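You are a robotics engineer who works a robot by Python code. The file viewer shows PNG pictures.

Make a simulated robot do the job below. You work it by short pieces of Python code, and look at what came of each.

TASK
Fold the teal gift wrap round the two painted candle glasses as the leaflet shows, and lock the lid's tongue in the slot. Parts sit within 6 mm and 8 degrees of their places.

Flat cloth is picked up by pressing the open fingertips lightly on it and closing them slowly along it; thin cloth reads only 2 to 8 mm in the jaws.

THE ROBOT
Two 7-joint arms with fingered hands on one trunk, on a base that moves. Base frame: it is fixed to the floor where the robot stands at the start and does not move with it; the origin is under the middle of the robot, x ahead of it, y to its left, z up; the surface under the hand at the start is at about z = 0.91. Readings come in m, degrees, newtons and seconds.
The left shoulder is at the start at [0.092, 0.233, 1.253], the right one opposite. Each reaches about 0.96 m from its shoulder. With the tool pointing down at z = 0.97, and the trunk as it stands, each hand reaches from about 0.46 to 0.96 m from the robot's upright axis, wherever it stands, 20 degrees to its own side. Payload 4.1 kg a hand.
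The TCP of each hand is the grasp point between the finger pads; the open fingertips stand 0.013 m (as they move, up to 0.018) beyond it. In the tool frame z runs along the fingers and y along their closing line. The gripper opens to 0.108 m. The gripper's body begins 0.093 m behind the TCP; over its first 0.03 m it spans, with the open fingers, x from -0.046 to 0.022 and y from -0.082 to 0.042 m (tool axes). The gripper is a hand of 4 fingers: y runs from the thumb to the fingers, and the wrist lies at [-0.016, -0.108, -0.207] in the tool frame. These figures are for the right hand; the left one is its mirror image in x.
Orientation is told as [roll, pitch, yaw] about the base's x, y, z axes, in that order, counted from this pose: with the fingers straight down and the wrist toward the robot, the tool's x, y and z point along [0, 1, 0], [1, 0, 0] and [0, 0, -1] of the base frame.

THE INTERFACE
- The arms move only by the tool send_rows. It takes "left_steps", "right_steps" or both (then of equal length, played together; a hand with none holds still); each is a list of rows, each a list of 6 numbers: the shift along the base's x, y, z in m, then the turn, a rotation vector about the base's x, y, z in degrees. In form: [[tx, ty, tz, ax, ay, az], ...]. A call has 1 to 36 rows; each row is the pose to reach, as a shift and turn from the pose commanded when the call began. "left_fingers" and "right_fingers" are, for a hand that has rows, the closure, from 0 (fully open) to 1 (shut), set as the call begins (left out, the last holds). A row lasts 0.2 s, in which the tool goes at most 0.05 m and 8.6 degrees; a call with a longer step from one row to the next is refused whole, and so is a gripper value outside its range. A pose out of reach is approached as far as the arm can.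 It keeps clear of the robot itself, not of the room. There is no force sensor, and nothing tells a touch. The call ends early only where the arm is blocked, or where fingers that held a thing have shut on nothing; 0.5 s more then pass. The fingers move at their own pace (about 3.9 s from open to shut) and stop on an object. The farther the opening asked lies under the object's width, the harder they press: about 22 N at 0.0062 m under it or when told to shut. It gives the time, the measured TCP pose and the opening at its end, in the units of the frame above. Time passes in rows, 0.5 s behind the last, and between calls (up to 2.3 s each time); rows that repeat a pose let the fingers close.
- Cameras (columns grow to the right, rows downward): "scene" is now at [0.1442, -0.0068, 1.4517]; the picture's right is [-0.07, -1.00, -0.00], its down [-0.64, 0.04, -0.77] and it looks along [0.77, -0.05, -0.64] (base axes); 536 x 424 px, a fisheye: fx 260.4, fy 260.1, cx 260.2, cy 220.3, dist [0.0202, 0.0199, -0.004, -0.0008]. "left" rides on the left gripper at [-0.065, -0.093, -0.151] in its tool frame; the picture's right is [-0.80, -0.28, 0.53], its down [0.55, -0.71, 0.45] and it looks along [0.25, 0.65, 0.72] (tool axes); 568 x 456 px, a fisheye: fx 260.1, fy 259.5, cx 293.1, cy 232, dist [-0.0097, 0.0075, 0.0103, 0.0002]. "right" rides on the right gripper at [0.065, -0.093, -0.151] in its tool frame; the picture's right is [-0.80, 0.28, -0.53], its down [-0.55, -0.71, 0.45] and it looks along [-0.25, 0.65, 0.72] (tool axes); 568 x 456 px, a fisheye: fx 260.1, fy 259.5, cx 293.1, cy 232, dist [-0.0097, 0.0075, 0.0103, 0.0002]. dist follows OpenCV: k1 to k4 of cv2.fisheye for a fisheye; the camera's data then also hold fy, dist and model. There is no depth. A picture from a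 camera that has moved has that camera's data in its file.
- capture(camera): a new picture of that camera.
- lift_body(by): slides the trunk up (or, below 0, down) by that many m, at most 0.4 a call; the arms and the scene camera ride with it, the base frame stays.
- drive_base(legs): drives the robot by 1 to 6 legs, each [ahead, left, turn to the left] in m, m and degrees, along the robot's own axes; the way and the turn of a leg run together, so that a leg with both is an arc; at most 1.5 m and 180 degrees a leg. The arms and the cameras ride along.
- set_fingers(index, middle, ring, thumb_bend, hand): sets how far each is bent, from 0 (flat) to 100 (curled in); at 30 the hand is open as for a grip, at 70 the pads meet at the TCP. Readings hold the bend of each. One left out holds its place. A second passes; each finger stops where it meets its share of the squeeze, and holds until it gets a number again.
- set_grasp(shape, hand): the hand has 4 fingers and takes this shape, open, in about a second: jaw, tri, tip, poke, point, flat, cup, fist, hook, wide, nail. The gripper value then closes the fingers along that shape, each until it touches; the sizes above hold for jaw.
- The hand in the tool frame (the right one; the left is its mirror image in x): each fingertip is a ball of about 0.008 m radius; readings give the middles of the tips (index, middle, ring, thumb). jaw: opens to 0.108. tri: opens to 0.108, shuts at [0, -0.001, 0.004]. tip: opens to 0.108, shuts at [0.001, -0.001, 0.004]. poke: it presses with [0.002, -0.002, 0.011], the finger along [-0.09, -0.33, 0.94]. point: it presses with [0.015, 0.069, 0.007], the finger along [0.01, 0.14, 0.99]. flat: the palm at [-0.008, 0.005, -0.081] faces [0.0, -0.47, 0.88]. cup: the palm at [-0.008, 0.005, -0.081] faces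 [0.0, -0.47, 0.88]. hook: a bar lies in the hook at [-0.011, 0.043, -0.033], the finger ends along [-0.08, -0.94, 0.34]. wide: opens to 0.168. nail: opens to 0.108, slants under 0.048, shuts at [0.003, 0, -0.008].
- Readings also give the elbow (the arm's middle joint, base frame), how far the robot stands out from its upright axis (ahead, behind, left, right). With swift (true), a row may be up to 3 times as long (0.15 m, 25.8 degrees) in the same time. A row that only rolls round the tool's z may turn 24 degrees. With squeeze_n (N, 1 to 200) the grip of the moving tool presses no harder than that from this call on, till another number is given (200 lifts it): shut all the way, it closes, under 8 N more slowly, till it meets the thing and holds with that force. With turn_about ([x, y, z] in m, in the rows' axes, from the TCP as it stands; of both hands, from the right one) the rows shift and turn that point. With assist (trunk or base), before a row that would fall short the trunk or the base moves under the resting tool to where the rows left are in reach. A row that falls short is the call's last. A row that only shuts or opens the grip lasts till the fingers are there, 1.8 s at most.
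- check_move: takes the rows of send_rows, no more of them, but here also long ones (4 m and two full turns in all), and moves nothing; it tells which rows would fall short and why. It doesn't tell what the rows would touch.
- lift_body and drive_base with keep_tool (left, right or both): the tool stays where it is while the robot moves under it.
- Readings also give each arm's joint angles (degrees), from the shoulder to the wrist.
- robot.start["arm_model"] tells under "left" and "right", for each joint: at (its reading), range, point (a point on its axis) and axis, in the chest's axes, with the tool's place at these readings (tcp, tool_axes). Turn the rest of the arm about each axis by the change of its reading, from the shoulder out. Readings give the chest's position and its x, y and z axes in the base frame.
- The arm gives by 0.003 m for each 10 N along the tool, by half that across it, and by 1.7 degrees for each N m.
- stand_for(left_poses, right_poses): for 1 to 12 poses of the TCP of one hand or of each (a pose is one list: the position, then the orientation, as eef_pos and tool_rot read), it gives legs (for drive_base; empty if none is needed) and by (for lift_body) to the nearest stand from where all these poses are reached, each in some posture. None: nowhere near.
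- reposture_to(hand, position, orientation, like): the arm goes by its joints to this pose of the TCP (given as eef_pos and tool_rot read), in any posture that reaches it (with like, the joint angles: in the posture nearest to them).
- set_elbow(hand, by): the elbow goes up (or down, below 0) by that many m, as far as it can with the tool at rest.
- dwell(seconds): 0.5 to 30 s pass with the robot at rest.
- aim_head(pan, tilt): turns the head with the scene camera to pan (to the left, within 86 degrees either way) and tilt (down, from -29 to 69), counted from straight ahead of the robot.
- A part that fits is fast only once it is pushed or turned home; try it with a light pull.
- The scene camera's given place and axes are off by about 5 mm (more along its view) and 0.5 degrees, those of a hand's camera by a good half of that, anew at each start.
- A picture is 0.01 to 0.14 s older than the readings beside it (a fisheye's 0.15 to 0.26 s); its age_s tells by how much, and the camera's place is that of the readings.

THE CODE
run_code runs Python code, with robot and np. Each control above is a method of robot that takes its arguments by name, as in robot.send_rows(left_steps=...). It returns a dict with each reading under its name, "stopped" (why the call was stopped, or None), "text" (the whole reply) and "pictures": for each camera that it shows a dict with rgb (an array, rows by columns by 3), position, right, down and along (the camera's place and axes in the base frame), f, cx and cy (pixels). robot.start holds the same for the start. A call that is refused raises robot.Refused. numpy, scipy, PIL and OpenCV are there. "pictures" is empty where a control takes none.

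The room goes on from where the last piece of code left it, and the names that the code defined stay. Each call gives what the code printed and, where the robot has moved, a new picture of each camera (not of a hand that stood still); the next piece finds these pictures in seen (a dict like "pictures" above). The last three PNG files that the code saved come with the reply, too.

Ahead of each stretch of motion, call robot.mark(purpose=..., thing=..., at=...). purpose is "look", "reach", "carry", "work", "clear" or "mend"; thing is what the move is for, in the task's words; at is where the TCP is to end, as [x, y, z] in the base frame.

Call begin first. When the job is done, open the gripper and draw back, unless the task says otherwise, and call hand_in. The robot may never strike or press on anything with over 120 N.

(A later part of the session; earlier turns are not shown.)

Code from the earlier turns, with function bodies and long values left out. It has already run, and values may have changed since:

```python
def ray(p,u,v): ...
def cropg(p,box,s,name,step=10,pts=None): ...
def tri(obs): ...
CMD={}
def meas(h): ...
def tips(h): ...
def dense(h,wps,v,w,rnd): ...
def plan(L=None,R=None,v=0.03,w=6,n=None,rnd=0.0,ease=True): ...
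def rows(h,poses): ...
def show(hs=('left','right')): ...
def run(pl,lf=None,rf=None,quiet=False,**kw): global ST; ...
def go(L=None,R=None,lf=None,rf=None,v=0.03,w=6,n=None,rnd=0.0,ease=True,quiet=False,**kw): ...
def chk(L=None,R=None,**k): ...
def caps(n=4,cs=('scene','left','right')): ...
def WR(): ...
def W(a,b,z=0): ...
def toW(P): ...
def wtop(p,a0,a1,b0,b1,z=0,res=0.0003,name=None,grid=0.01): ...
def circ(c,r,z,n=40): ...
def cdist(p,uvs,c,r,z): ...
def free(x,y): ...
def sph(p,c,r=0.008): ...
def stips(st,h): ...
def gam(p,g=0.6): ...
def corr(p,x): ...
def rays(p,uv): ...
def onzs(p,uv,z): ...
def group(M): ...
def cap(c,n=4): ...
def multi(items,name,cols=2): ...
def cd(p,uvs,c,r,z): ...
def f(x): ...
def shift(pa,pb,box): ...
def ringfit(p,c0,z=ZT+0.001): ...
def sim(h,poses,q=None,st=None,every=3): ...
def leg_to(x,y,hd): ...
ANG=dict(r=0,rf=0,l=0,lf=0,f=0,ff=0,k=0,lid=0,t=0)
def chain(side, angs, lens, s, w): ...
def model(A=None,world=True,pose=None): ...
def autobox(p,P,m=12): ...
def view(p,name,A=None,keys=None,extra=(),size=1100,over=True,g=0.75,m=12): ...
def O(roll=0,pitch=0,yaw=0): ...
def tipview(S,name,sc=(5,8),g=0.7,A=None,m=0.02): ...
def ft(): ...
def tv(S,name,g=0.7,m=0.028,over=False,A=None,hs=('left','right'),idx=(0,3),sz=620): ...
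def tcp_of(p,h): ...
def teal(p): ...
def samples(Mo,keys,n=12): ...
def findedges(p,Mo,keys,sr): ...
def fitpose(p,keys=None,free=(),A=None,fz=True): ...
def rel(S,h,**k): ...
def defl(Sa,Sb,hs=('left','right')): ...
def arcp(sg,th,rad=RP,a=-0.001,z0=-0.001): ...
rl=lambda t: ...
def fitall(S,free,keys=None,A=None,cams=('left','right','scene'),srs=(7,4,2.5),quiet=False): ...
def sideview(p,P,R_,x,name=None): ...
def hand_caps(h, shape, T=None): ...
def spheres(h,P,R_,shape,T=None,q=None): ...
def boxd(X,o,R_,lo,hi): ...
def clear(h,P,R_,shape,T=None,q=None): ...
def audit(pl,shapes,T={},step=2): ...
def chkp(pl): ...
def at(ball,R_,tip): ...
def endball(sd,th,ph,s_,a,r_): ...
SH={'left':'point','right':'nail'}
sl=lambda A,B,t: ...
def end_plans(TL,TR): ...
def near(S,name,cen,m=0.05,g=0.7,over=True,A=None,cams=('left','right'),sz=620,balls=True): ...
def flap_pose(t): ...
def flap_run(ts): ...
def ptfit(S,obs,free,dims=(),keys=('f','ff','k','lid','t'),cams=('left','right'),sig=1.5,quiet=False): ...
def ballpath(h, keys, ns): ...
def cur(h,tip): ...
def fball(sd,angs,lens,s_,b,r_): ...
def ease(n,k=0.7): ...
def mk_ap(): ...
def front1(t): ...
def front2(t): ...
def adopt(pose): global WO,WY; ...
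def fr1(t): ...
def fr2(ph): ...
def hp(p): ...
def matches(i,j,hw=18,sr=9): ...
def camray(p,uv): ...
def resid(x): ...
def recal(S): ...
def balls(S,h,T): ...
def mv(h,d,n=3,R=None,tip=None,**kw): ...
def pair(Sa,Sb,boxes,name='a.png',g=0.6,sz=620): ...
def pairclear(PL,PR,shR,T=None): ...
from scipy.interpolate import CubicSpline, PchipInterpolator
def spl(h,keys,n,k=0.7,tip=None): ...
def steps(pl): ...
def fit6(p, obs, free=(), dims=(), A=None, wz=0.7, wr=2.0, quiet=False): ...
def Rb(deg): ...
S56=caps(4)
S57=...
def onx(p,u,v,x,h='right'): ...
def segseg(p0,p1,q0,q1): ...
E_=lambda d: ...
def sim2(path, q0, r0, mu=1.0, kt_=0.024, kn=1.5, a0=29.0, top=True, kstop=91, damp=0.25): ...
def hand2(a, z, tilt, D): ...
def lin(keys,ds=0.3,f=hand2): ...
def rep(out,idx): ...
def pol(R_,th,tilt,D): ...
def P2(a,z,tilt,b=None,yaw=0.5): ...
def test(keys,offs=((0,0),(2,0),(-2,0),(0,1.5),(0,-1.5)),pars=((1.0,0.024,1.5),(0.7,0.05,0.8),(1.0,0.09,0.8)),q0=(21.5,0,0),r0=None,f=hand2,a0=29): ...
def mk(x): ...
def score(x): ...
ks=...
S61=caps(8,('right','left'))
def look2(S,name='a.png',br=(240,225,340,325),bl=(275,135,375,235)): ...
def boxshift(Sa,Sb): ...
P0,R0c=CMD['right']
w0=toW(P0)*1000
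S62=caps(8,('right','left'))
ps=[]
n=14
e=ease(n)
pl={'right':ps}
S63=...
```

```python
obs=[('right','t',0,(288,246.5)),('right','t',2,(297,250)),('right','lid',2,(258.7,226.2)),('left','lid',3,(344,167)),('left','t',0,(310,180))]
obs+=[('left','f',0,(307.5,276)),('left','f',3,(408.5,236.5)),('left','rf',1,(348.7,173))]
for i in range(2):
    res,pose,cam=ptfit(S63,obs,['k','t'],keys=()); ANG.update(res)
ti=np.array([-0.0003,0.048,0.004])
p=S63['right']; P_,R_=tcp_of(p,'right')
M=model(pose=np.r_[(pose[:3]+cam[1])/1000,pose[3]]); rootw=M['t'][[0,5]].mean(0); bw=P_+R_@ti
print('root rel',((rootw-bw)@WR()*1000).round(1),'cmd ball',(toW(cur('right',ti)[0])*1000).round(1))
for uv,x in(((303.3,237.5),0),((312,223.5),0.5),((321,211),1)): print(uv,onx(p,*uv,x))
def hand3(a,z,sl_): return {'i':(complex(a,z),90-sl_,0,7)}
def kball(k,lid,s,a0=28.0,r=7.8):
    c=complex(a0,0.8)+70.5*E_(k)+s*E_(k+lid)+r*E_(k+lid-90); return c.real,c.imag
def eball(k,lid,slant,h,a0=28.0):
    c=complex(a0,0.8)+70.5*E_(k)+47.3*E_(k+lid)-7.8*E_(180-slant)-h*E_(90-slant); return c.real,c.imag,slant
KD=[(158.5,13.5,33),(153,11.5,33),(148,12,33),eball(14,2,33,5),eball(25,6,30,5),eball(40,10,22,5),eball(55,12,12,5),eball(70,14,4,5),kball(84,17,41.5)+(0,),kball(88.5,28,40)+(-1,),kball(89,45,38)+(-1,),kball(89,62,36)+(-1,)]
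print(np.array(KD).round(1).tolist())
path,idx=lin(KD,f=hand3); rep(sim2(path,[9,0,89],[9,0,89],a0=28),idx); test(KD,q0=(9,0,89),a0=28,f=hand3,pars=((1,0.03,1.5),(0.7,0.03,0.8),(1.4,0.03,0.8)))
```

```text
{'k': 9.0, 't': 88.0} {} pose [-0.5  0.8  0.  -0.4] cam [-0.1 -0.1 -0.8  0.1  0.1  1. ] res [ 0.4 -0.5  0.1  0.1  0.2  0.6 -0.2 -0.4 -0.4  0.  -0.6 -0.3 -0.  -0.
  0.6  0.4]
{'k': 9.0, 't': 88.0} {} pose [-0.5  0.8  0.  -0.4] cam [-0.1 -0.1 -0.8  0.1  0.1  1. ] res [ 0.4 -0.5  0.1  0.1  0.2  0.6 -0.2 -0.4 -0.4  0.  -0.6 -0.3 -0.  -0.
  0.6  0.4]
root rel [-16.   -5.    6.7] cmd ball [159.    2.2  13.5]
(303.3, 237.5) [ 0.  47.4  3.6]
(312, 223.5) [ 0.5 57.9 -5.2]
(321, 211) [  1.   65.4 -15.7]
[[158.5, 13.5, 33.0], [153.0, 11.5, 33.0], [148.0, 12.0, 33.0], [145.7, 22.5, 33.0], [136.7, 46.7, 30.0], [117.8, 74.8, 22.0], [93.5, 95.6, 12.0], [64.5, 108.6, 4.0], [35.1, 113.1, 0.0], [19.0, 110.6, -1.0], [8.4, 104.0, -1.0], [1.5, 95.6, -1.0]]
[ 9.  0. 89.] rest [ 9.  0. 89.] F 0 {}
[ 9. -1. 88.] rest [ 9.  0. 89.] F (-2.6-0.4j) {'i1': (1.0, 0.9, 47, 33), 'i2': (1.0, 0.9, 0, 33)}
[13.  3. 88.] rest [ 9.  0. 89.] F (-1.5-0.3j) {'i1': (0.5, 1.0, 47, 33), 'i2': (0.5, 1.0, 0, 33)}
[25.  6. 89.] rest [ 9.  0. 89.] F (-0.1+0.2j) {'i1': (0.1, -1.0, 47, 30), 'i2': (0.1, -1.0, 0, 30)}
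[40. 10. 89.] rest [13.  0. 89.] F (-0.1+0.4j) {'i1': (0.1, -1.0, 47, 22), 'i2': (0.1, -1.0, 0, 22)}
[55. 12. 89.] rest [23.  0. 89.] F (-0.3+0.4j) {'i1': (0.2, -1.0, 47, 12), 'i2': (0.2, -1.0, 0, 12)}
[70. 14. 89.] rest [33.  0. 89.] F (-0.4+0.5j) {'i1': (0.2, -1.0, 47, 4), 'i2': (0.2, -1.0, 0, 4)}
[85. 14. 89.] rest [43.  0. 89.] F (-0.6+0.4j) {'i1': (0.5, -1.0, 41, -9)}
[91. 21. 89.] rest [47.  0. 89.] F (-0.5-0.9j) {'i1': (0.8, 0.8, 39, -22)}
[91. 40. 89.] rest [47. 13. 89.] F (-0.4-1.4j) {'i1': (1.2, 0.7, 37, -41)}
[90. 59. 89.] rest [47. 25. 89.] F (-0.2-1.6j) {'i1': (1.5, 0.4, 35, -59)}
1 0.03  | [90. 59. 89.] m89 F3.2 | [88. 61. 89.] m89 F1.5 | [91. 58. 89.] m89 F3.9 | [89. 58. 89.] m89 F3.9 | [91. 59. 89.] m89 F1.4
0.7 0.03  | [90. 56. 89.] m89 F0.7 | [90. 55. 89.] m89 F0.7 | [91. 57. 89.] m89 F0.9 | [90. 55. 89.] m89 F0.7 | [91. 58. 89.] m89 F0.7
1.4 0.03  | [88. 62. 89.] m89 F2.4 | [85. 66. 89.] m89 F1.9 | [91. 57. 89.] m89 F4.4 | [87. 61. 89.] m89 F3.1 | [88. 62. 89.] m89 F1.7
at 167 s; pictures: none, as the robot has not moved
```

```python
def onplane(p,uv,Pq,Rq,x):
    o=(np.array(p['position'])-Pq)@Rq; d=ray(p,*uv)@Rq; return ((o+d*(x/1000-o[0])/d[0])*1000).round(1)
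Pq,Rq=tcp_of(S56['right'],'right')
cropg(gam(S56['left'],0.5),(230,70,360,170),8,'a.png')
for uv,x in(((263.3,151.3),0),((260.5,139),0.5),((255.5,122),1)): print(uv,onplane(S56['left'],uv,Pq,Rq,x))
for sg_ in(9,25):
    s0=24+sg_
    KD=[(159,13.5,s0),(153,11.3,s0),(148.5,11.5,s0),(146,14.5,s0),(143.5,22,s0)]+[eball(k,l,s,5,a0=26.8)[:2]+(s+(sg_-9)*w_,) for k,l,s,w_ in((25,6,30,1),(40,10,22,0.95),(55,12,12,0.8),(70,14,4,0.6))]+[kball(84,17,41.5)+(0,),kball(88.5,28,40)+(-1,),kball(89,45,38)+(-1,),kball(89,62,36)+(-1,)]
    test(KD,q0=(9,0,89),a0=27,f=hand3,pars=((1,0.03,0.8),(0.7,0.03,0.5),(1.4,0.03,0.5)))
```

```text
(263.3, 151.3) [ 0.  53.9  3.6]
(260.5, 139) [  0.5  49.2 -21. ]
(255.5, 122) [  1.   44.6 -51.1]
1 0.03  | [89. 58. 89.] m89 F3.3 | [86. 62. 89.] m89 F2.5 | [91. 56. 89.] m89 F3.9 | [88. 57. 89.] m89 F3.7 | [89. 59. 89.] m89 F2.9
0.7 0.03  | [90. 54. 89.] m89 F0.7 | [90. 52. 89.] m89 F0.7 | [91. 55. 89.] m89 F0.7 | [90. 53. 89.] m89 F0.7 | [90. 56. 89.] m89 F0.7
1.4 0.03  | [86. 62. 89.] m89 F2.5 | [83. 66. 89.] m89 F2.0 | [90. 57. 89.] m89 F3.3 | [86. 60. 89.] m89 F2.8 | [87. 63. 89.] m89 F2.3
1 0.03  | [88. 61. 89.] m89 F0.7 | [86. 63. 89.] m89 F0.7 | [90. 58. 89.] m89 F0.7 | [87. 60. 89.] m89 F0.7 | [88. 62. 89.] m89 F0.7
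0.7 0.03  | [90. 54. 89.] m89 F0.6 | [90. 52. 89.] m89 F0.6 | [90. 56. 89.] m89 F0.6 | [90. 53. 89.] m89 F0.6 | [90. 56. 89.] m89 F0.6
1.4 0.03  | [87. 61. 89.] m89 F0.8 | [84. 64. 89.] m89 F0.8 | [90. 57. 89.] m89 F0.7 | [87. 60. 89.] m89 F0.8 | [87. 63. 89.] m89 F0.8
at 167 s; pictures: a.png
```

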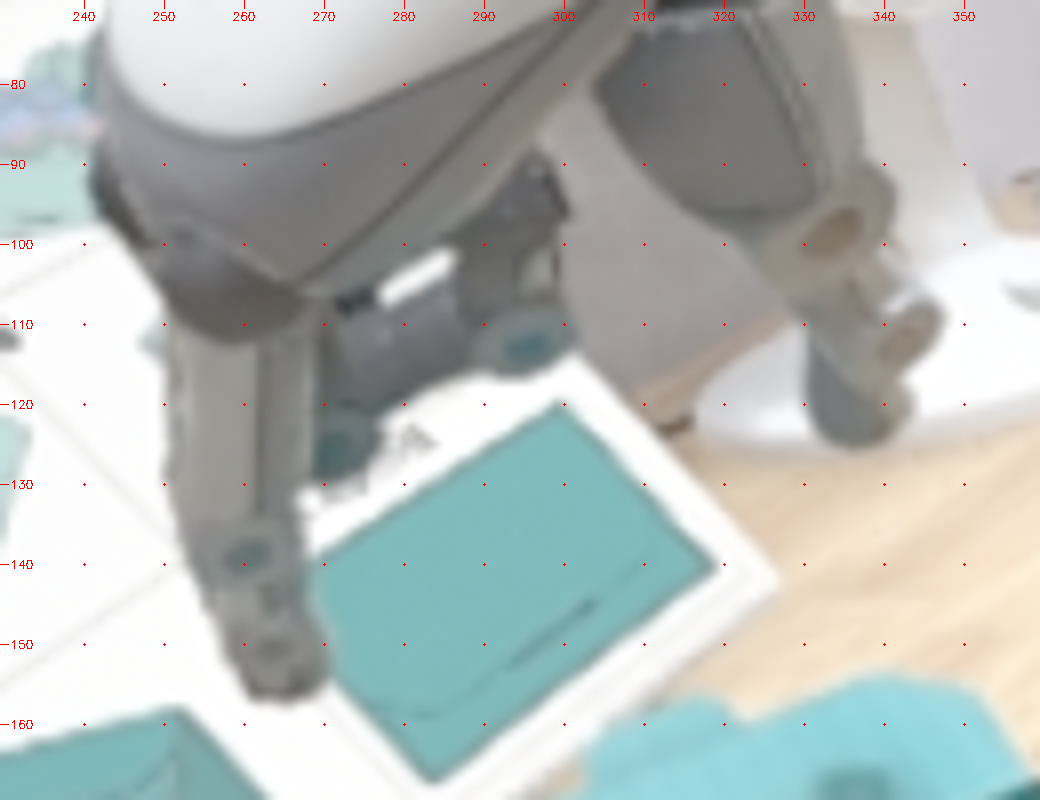

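```python
def polp(R_,th,a0=26.8): return (a0+R_*np.cos(np.radians(th)),0.8+R_*np.sin(np.radians(th)))
KE=np.array([(159,13.5,-24,0.5,2.2),(153.5,11.5,-24,0.5,2.2),(148.8,12,-24,0.5,2.2),polp(121,8.5)+(-24,1,2.2),polp(119,22)+(-21,8,2.5),polp(116.3,40)+(-15,21,3),polp(114.3,58)+(-8,35,4),polp(113,74)+(-1,48,5),(33,113,6,58,5),(27.5,112.5,8,60,5)])
def curve(K,us):
    d=np.r_[0,np.cumsum(np.linalg.norm(np.diff(K[:,:2],axis=0),axis=1))]; return PchipInterpolator(d/d[-1],K)(us),d[-1]
wt=np.array([2.5,4,4.5,5,7,10,13,15,16,16,16,16,16,15,13,10,7,4,2]); Q,Ltot=curve(KE,np.cumsum(wt)/wt.sum()); print(Ltot,wt.sum())
def eff(q): return (q[0],q[1],np.degrees(np.arctan(np.tan(np.radians(15-q[2]))*np.cos(np.radians(q[3])))))
test([eff(q) for q in Q],q0=(9,0,89),a0=27,f=hand3,pars=((1,0.03,0.8),(0.7,0.03,0.5),(1.4,0.03,0.5)))
ps=[P2(a,z,t,b=b/1e3,yaw=y) for a,z,t,y,b in Q]; pl={'right':ps}; audit(pl,SH,step=1); steps(pl)
tt=np.array([-0.0056,-0.0476,0.002]); print([(toW(p+R_@tt)*1000).round().tolist() for p,R_ in ps[::2]])
if chkp(pl):
    robot.mark(purpose='work',thing="teal gift wrap: back wall up",at=list(map(float,ps[-1][0])))
    run(pl); ft()
    S64=caps(8,('right','left')); ANG.update(k=88,lid=17,t=88)
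    near(S64,'a.png',W(0.01,0.0,0.075),m=0.085)
    near(S64,'b.png',W(0.01,0.0,0.075),m=0.085,over=False,balls=False); boxshift(S57,S64)
```

```text
181.35520098810898 192.0
1 0.03  | [87. 18. 89.] m89 F0.8 | [84. 21. 89.] m89 F0.8 | [89. 15. 89.] m89 F0.7 | [87. 18. 89.] m89 F0.8 | [87. 18. 89.] m89 F0.8
0.7 0.03  | [87. 17. 89.] m89 F0.6 | [85. 19. 89.] m89 F0.6 | [88. 15. 89.] m89 F0.6 | [87. 17. 89.] m89 F0.6 | [87. 17. 89.] m89 F0.6
1.4 0.03  | [86. 19. 89.] m89 F1.6 | [83. 23. 89.] m89 F1.5 | [88. 17. 89.] m89 F2.2 | [86. 19. 89.] m89 F1.7 | [86. 19. 89.] m89 F1.6
{'r:counter': (4, 'i_tip', 1), 'r:counter2': (16, 'i_mid', 1), 'r:glass': (28, 't_tip', 5)}
right q end [  95.   55. -107.  120.   35.  -34.   81.] max err 0.0
right max step mm 14.3 deg 6.9
[[70.0, -4.0, 53.0], [62.0, -4.0, 53.0], [59.0, -5.0, 63.0], [51.0, -14.0, 80.0], [37.0, -29.0, 98.0], [21.0, -46.0, 110.0], [6.0, -62.0, 114.0], [-6.0, -73.0, 111.0], [-13.0, -79.0, 105.0], [-15.0, -80.0, 101.0]]
['every row is in reach']
right [0.6833, 0.3082, 1.0193] [0.2, -8.2, 15.8] err [1.  0.8 0. ] w 0.0798 [40.0, 93.0, 95.0, 41.0] q [96.4, 54.7, -108.8, 119.3, 33.6, -33.7, 82.8] elb [0.3264, 0.0369, 1.3437]
t 172.1 base [0.1197, 0.5897, -23.6] out [0.681, 0.289, 0.549, 0.505] chest [0.1212, 0.5898, 1.233]
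left tcp [-84.1  59.5  52.8] tool [[-15.7, 68.2, -0.1], [-11.2, 33.1, -29.3]] W [[-18.7, 49.2, 75.5], [-60.6, 58.1, 91.9]]
right tcp [  3.4 -35.2 109.8] tool [[-0.3, 48.2, 3.9], [-5.6, -47.6, 2.0]] W [[27.9, 6.4, 112.8], [-15.2, -78.5, 101.0]]
box shift [array([0.89, 1.14]), array([-1.31,  0.65]), array([-3.48, 19.08])]
at 172 s; pictures: scene, right, left, a.png, b.png
```

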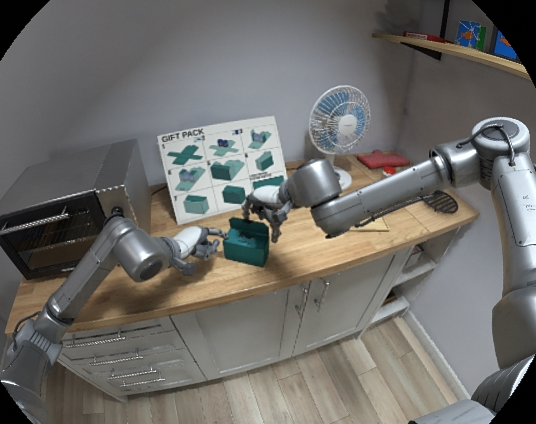

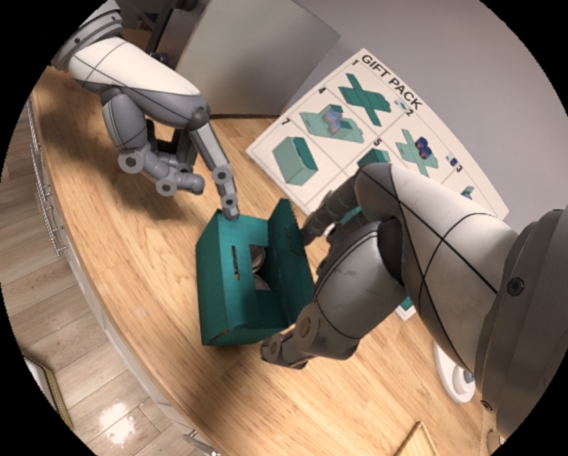

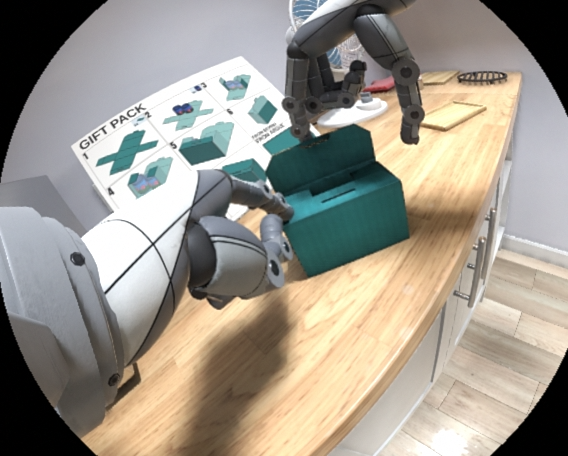

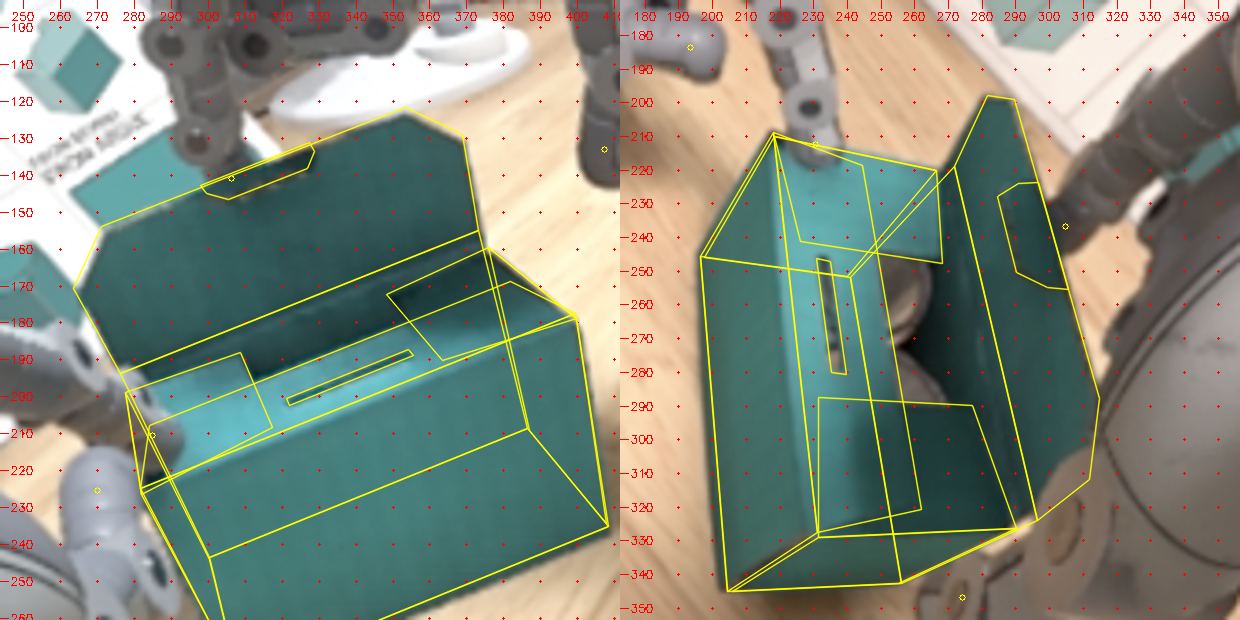

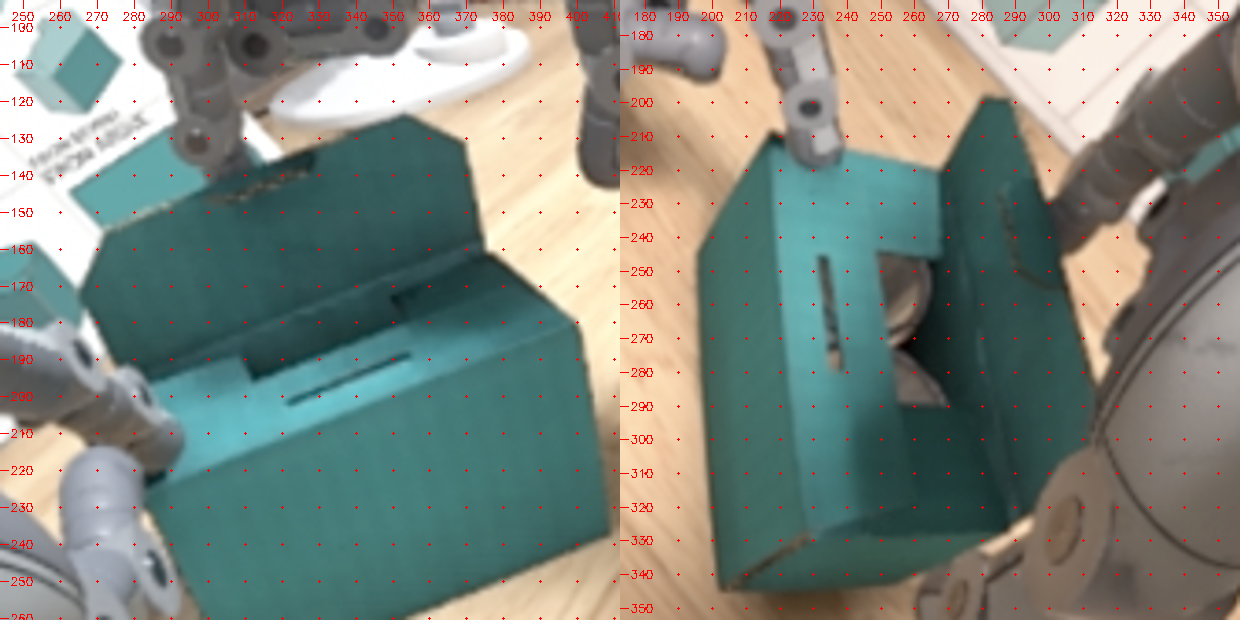

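```python
ps=[]; b0=np.array([27.5,112.5]); d0=b0-np.array(kball(88.5,15,40.5)); print(d0)
for e in ease(9):
    lid=15+42*e; a,z=np.array(kball(88.5,lid,40.5-4.2*e))+d0*(1-e)
    ps.append(P2(a,z,8+12*e,b=0.005+0.001*e,yaw=60+10*e))
pl={'right':ps}; audit(pl,SH,step=1); steps(pl); print([(toW(p+R_@tt)*1000).round().tolist() for p,R_ in ps[::2]],a,z)
if chkp(pl):
    robot.mark(purpose='work',thing="teal gift wrap: lid down, tongue to the slot",at=list(map(float,ps[-1][0])))
    run(pl); ft()
    S65=caps(10,('right','left')); ANG.update(k=88.5,lid=57,t=88)
    near(S65,'a.png',W(0.0,0.0,0.075),m=0.07)
    cropg(gam(S65['right'],0.6),(225,170,365,330),7,'b.png'); cropg(gam(S65['left'],0.6),(260,130,420,245),7,'c.png'); boxshift(S57,S65)
```

```text
[-0.4754  0.0223]
{'r:counter': (59, 't_tip', 8), 'r:glass': (27, 't_tip', 8), 'hands': (41, 'i_tip', 'i_tip', 8)}
right q end [ 78.  59. -98. 118.  10. -25.  82.] max err 0.0
right max step mm 4.5 deg 2.4
[[-16.0, -80.0, 100.0], [-18.0, -81.0, 93.0], [-21.0, -81.0, 83.0], [-22.0, -81.0, 73.0], [-22.0, -81.0, 67.0]] 4.347662856739584 98.26457208239992
['every row is in reach']
right [0.6715, 0.3183, 0.996] [0.0, -20.2, 25.7] err [0.8 1.2 0.9] w 0.0778 [40.0, 93.0, 95.0, 41.0] q [78.1, 58.3, -97.7, 118.4, 9.8, -25.8, 82.5] elb [0.288, 0.002, 1.2528]
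t 174.4 base [0.1197, 0.5897, -23.6] out [0.663, 0.289, 0.549, 0.552] chest [0.121, 0.5888, 1.232]
left tcp [-85.5  58.5  54. ] tool [[-14.9, 67.2, 0.9], [-11.2, 33.1, -29.3]] W [[-20.8, 48.7, 75.4], [-62.1, 57.2, 93.1]]
right tcp [-12.1 -36.2  86.5] tool [[-0.3, 48.2, 3.9], [-5.6, -47.6, 2.0]] W [[4.3, 7.4, 99.5], [-22.0, -79.4, 68.2]]
box shift [array([0.01, 1.59]), array([-1.47,  1.05]), array([-5.08,  9.92])]
at 174 s; pictures: scene, right, a.png, b.png, c.png
```

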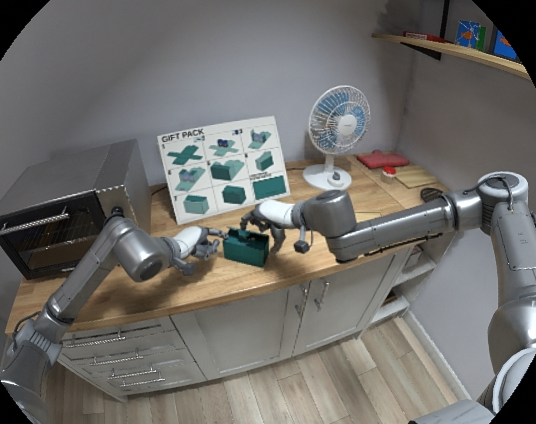

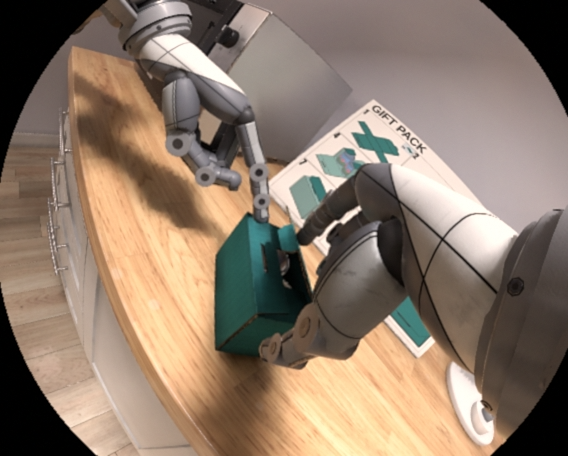

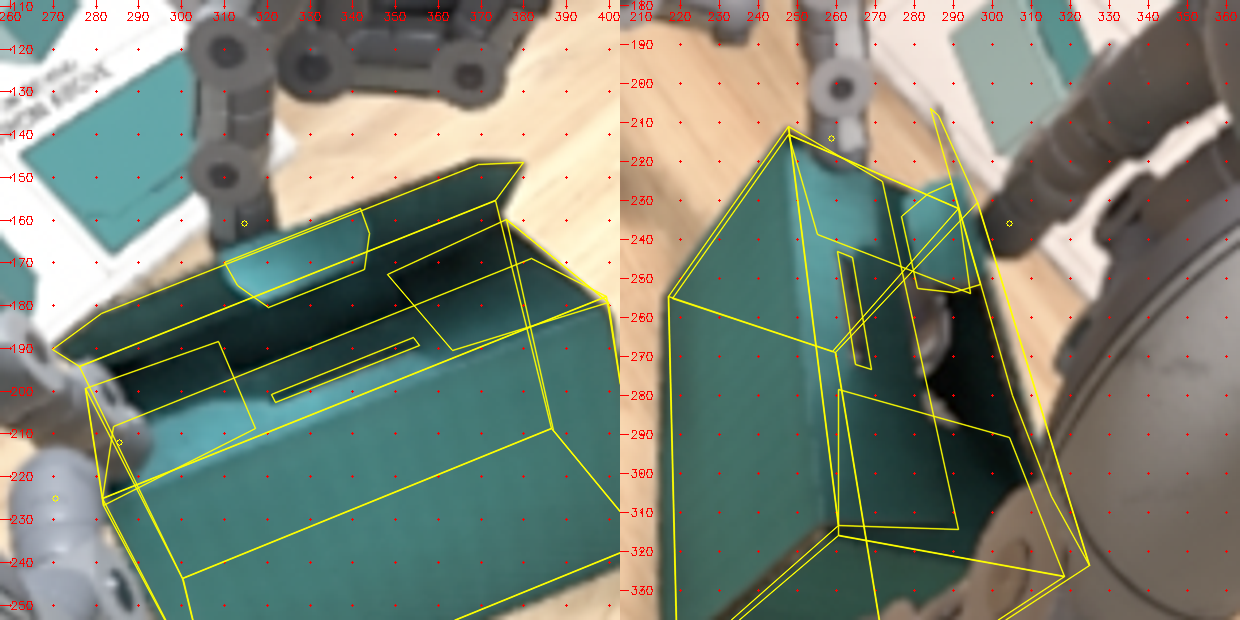

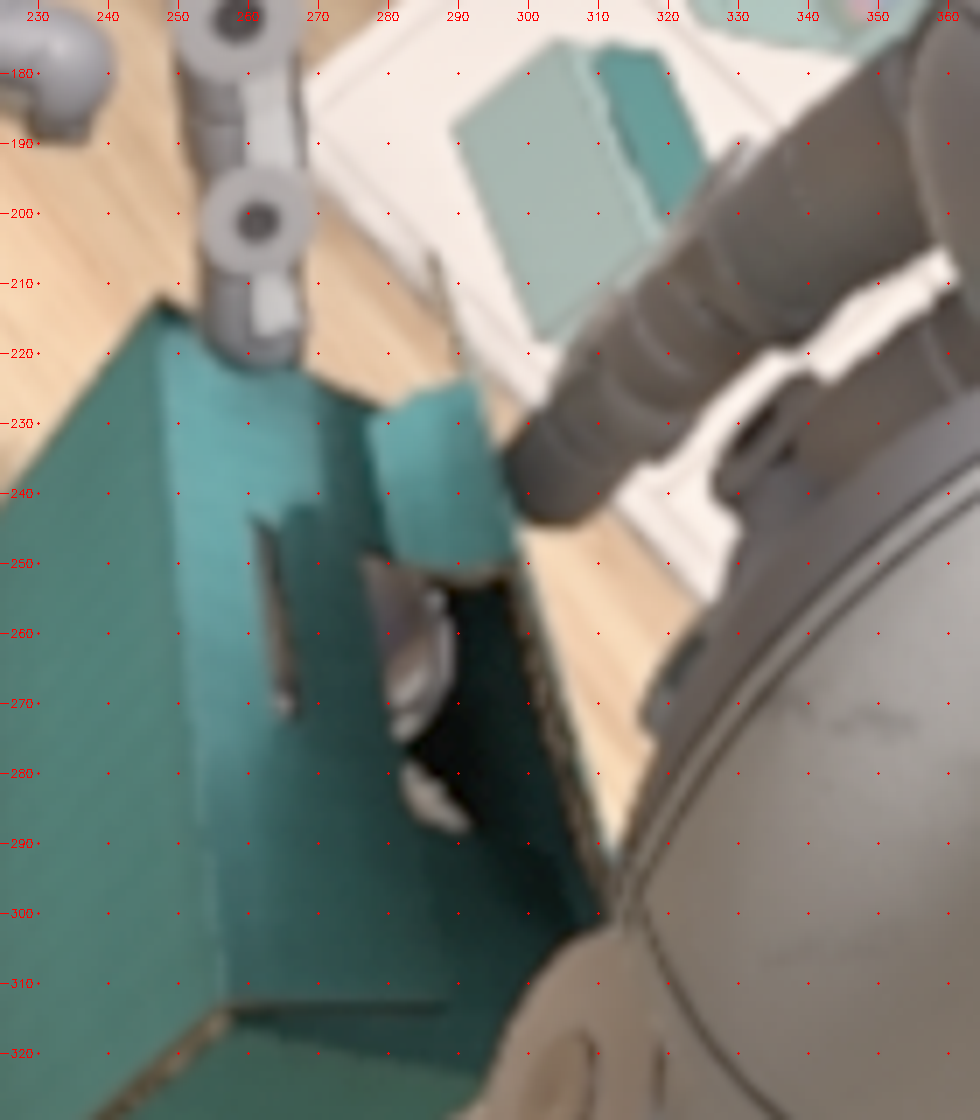

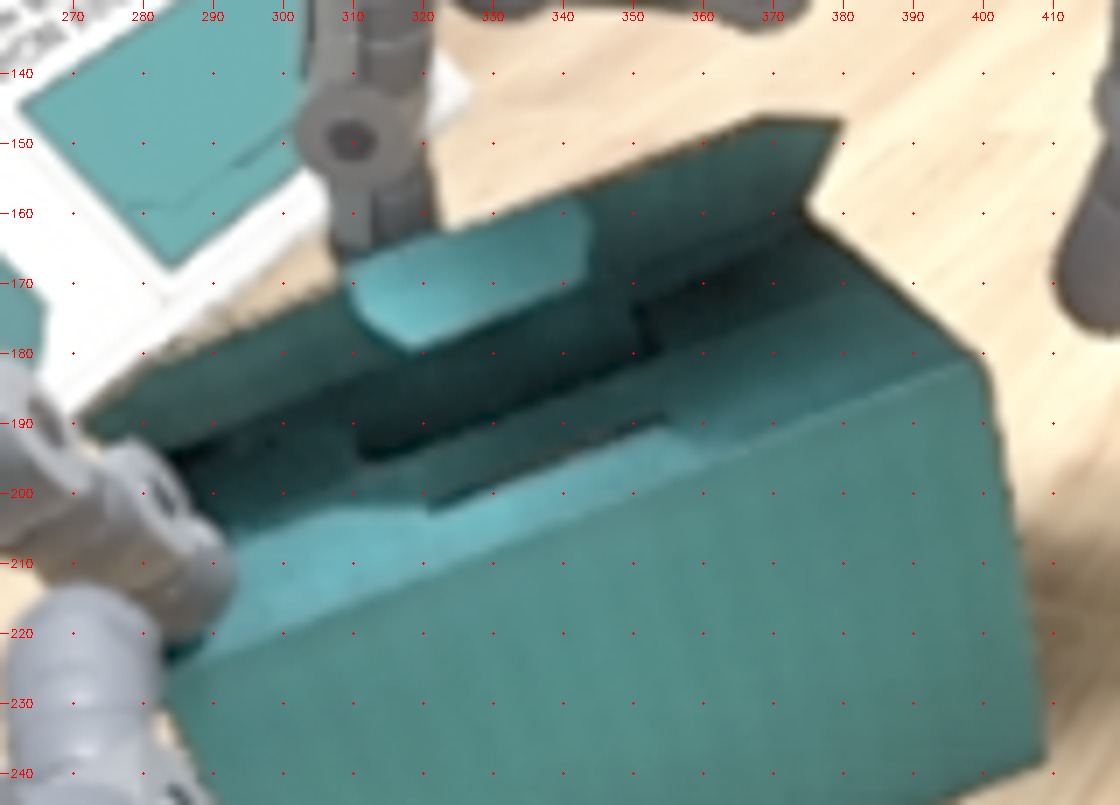

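```python
def T2(S,r,l):
    X,e=tri([(S['right'],*r),(S['left'],*l)]); return (toW(X)*1000).round(1),e[0]
pp={'tipL':((277,230.3),(318.5,180)),'tipR':((281,249.8),(343,169.5)),'rootL':((292,223.5),(309,168)),'rootR':((298.5,251),(342,157.5)),'slotL':((262,243),(321,202.2)),'slotR':((265.7,272.3),(355,189.2)),'FL':((247.3,211.5),(282,226)),'FR':((257,313.5),(400,180.5)),'lidL':((286,205),(281,179.5))}
for k,(r,l) in pp.items(): print(k,T2(S65,r,l))
def onb(p,uv,b):
    o=toW(p['position']); d=ray(p,*uv)@WR(); return ((o+d*(b/1e3-o[1])/d[1])*1000).round(1)
print('kink',onb(S65['left'],(374.5,158.3),-56)); print('cams',(toW(S65['left']['position'])*1000).round(),(toW(S65['right']['position'])*1000).round())
print('left ball',T2(S65,(260.7,215.3),(285.5,211)))
```

```text
tipL (array([-16.9,  11.9,  90.3]), 0.0005)
tipR (array([-17.6, -11. ,  91. ]), 0.0002)
rootL (array([ -7.9,  15.3, 100.2]), 0.0005)
rootR (array([ -7.9, -15. ,  98.2]), 0.0007)
slotL (array([-17. ,  16.9,  69. ]), 0.0002)
slotR (array([-17.6, -16. ,  68.5]), 0.0001)
FL (array([-28.5,  55.9,  68.3]), 0.0002)
FR (array([-29.9, -55.5,  67.1]), 0.0001)
lidL (array([ -8.1,  41.4, 100.2]), 0.0002)
kink [ 28.8 -56.   68.1]
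cams [-218.   24.  184.] [-118. -144.  194.]
left ball (array([-18.1,  48.7,  74.9]), 0.0002)
at 174 s; pictures: none, as the robot has not moved
```

```python
def lball(al,tipa=-17.2,s0=38.4,al0=38.5,t=80,Lm=47.0,T_=12.3,hz=69.5):
    tip=Lm*E_(180-al)+T_*E_(180-al+t); h=complex(tipa-tip.real,hz); b=h+(s0-7*np.radians(al0-al))*E_(180-al)+7.8*E_(90-al)
    return np.array([b.real,b.imag]),h.real,hz+tip.imag
for al in(38.5,30,20,17,14,8,0): print(al,lball(al,-16.7 if al>35 else -17.2))
c0=toW(cur('right',ti)[0])*1000; ref=lball(38.5,-16.7)[0]; ps=[]
for e in ease(5):
    a,z=c0[[0,2]]+lball(38.5-20*e,-16.7-0.5*e)[0]-ref; ps.append(P2(a,z,20,b=0.006,yaw=70))
pl={'right':ps}; audit(pl,SH,step=1); print(a,z)
run(pl); ft()
def lookT(S):
    cropg(gam(S['right'],0.6),(245,200,335,320),8,'b.png'); cropg(gam(S['left'],0.6),(270,145,410,235),8,'c.png')
S66=caps(10,('right','left')); lookT(S66)
```

```text
38.5 (array([ 4.0982, 99.5089]), 29.29473873776818, 90.60796132891454)
30 (array([ 2.9534, 94.9358]), 31.409481577013057, 83.57765334963656)
20 (array([ 1.823 , 89.1901]), 33.115553176937695, 74.92283426975784)
17 (array([ 1.4007, 87.4183]), 33.3304066770591, 72.2820898744517)
14 (array([ 0.9387, 85.634 ]), 33.40675984480417, 69.63371996418039)
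8 (array([-0.1072, 82.0497]), 33.14350826166566, 64.34314059469268)
0 (array([-1.7605, 77.3   ]), 31.935872585303247, 57.38686463794985)
{'r:counter': (48, 't_tip', 4), 'r:glass': (24, 'i_tip', 4), 'hands': (37, 'i_tip', 'i_tip', 3)}
right q end [ 77.  58. -98. 118.   9. -26.  82.] max err 0.0
1.8662675043622654 87.06176819056556
right [0.6702, 0.3202, 0.9842] [0.0, -20.2, 25.8] err [1.3 1.4 0.3] w 0.0771 [39.0, 93.0, 95.0, 41.0] q [77.0, 57.7, -98.2, 117.8, 7.2, -25.7, 84.0] elb [0.2908, 0.0015, 1.2447]
t 175.9 base [0.1197, 0.5897, -23.6] out [0.661, 0.289, 0.549, 0.551] chest [0.1211, 0.589, 1.2315]
left tcp [-85.5  58.5  53.6] tool [[-15.0, 68.0, -0.3], [-11.2, 33.1, -29.3]] W [[-20.4, 49.0, 76.3], [-62.0, 57.2, 92.7]]
right tcp [-14.4 -35.7  74.7] tool [[0.3, 49.2, 3.9], [-5.6, -47.6, 2.0]] W [[1.7, 9.0, 88.0], [-24.2, -79.0, 56.4]]
at 176 s; pictures: scene, right, b.png, c.png
```

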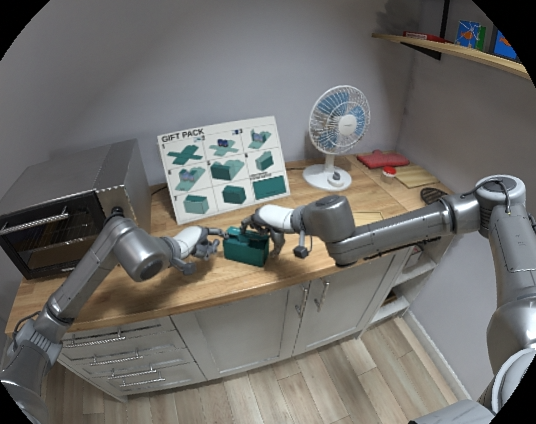

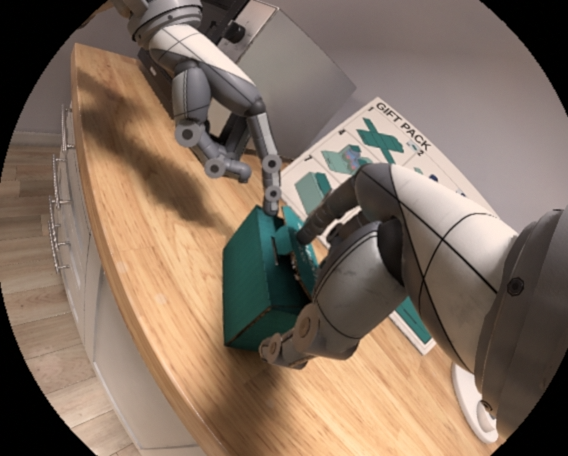

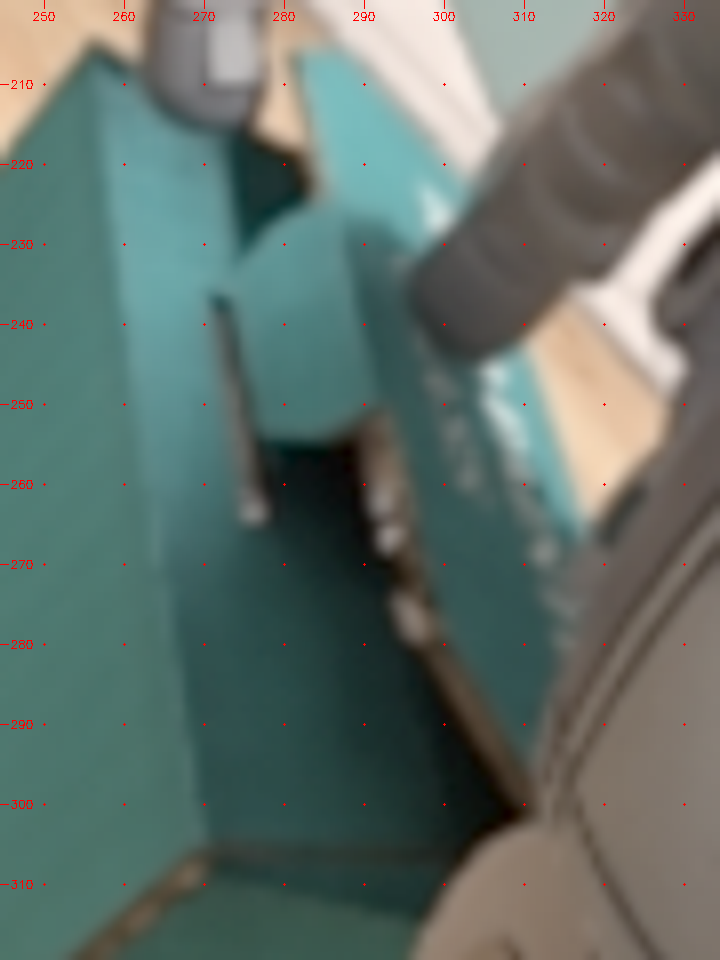

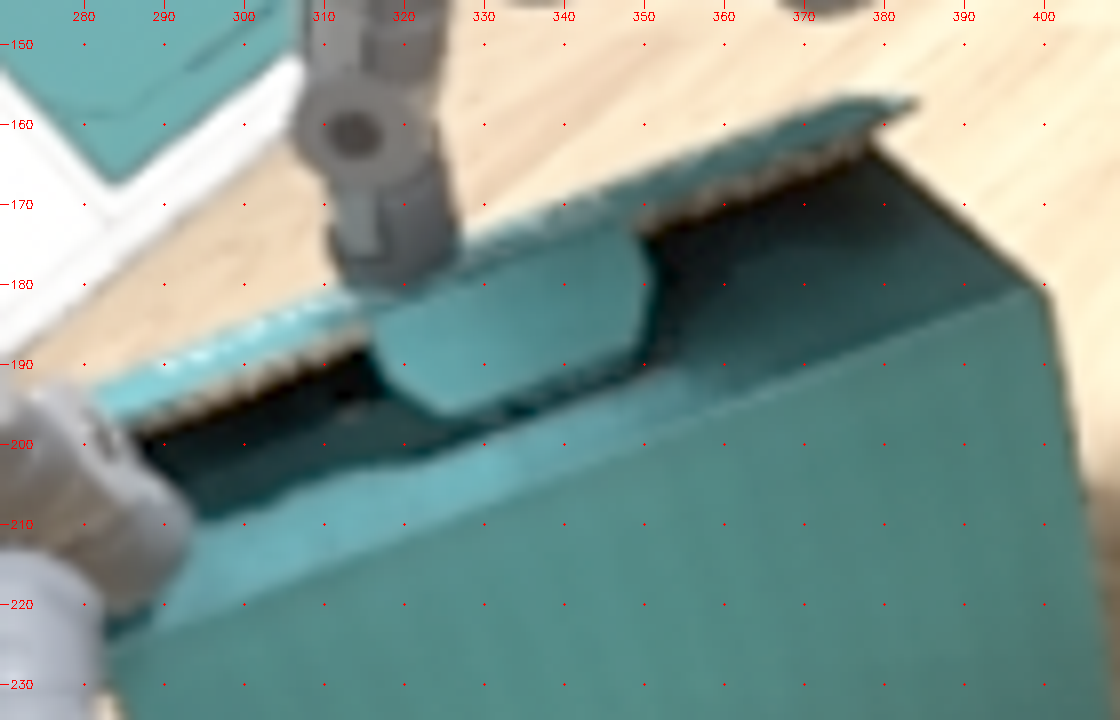

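```python
pp={'tipL':((273.5,235.5),(325,197)),'tipR':((277.2,254.3),(348.5,187)),'rootL':((287,224.5),(314.5,183)),'rootR':((292,250.3),(348,171.3)),'slotL':((271.8,235.8),(321,202.2)),'slotR':((276.3,265),(355,189.2)),'FL':((256.2,204.7),(282,226)),'FR':((271,305.7),(400,180.5)),'lidL':((282,206.3),(284,196.5))}
for k,(r,l) in pp.items(): print(k,T2(S66,r,l))
print('left ball',T2(S66,(269.8,208.7),(285.7,211)))
def line2(S,r,l):
    A=[];B=[]
    for c,uvs in(('right',r),('left',l)):
        o=toW(S[c]['position'])[[0,2]]*1000; d=np.mean([(lambda v:v/np.linalg.norm(v))((ray(S[c],*uv)@WR())[[0,2]]) for uv in uvs],0); n=np.array([-d[1],d[0]]); A.append(n); B.append(n@o)
    return np.linalg.solve(A,B).round(1)
for k in('tip','slot','root'): print(k,line2(S66,[pp[k+'L'][0],pp[k+'R'][0]],[pp[k+'L'][1],pp[k+'R'][1]]))
multi([(gam(S66['right'],0.45),(260,220,305,275),13),(gam(S66['left'],0.45),(308,165,363,210),11)],'a.png')
```

```text
tipL (array([-18.8,  11.9,  73.3]), 0.0005)
tipR (array([-19.7, -10.6,  74.1]), 0.0004)
rootL (array([-13.2,  15.6,  86.6]), 0.0001)
rootR (array([-15.5, -15.2,  86.4]), 0.0003)
slotL (array([-16.8,  16.8,  68.9]), 0.0006)
slotR (array([-17.5, -16.1,  68.3]), 0.0003)
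FL (array([-28. ,  55.9,  68.1]), 0.0006)
FR (array([-29.1, -55.6,  67.1]), 0.0009)
lidL (array([-11. ,  44.9,  84.7]), 0.0001)
left ball (array([-17.6,  48.5,  74.6]), 0.0005)
tip [-17.1  72. ]
slot [-14.9  66.8]
root [-13.2  85.7]
at 176 s; pictures: a.png
```

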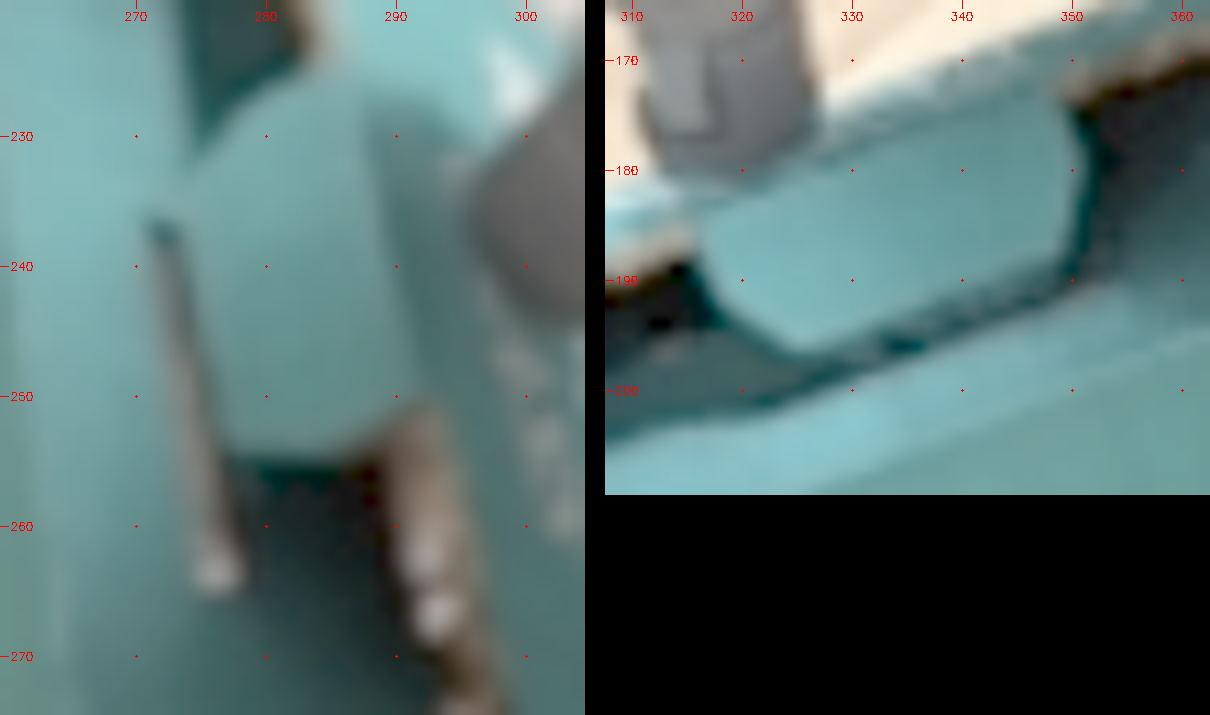

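```python
c0=toW(cur('right',ti)[0])*1000; ref=lball(19.5,-17.2)[0]; ps=[]
for al,da in((18.7,0.9),(16.3,1.6),(13.3,1.7),(10.5,1.4),(9,1.1)):
    a,z=c0[[0,2]]+lball(al,-17.2+da)[0]-ref; ps.append(P2(a,z,20,b=0.006,yaw=70)); print(round(a,1),round(z,1))
robot.mark(purpose='work',thing="teal gift wrap: lid's tongue into the slot",at=list(map(float,ps[-1][0])))
run({'right':ps}); ft()
S67=caps(10,('right','left')); lookT(S67)
```

```text
2.7 86.6
3.0 85.2
2.6 83.4
1.9 81.7
1.3 80.8
right [0.669, 0.3198, 0.9797] [0.0, -20.2, 25.8] err [0.5 0.6 2. ] w 0.0795 [40.0, 93.0, 95.0, 41.0] q [76.0, 57.3, -97.8, 117.4, 6.6, -25.8, 83.9] elb [0.2875, 0.0006, 1.236]
t 177.5 base [0.1197, 0.5897, -23.6] out [0.661, 0.289, 0.549, 0.55] chest [0.1211, 0.5889, 1.2315]
left tcp [-85.4  58.6  53.6] tool [[-15.8, 67.4, 0.7], [-11.2, 33.1, -29.3]] W [[-20.6, 48.0, 75.4], [-62.0, 57.2, 92.7]]
right tcp [-14.9 -36.8  70.2] tool [[0.2, 48.2, 3.9], [-5.6, -47.6, 2.0]] W [[0.9, 7.0, 83.2], [-24.8, -80.1, 51.9]]
at 177 s; pictures: scene, right, b.png, c.png
```

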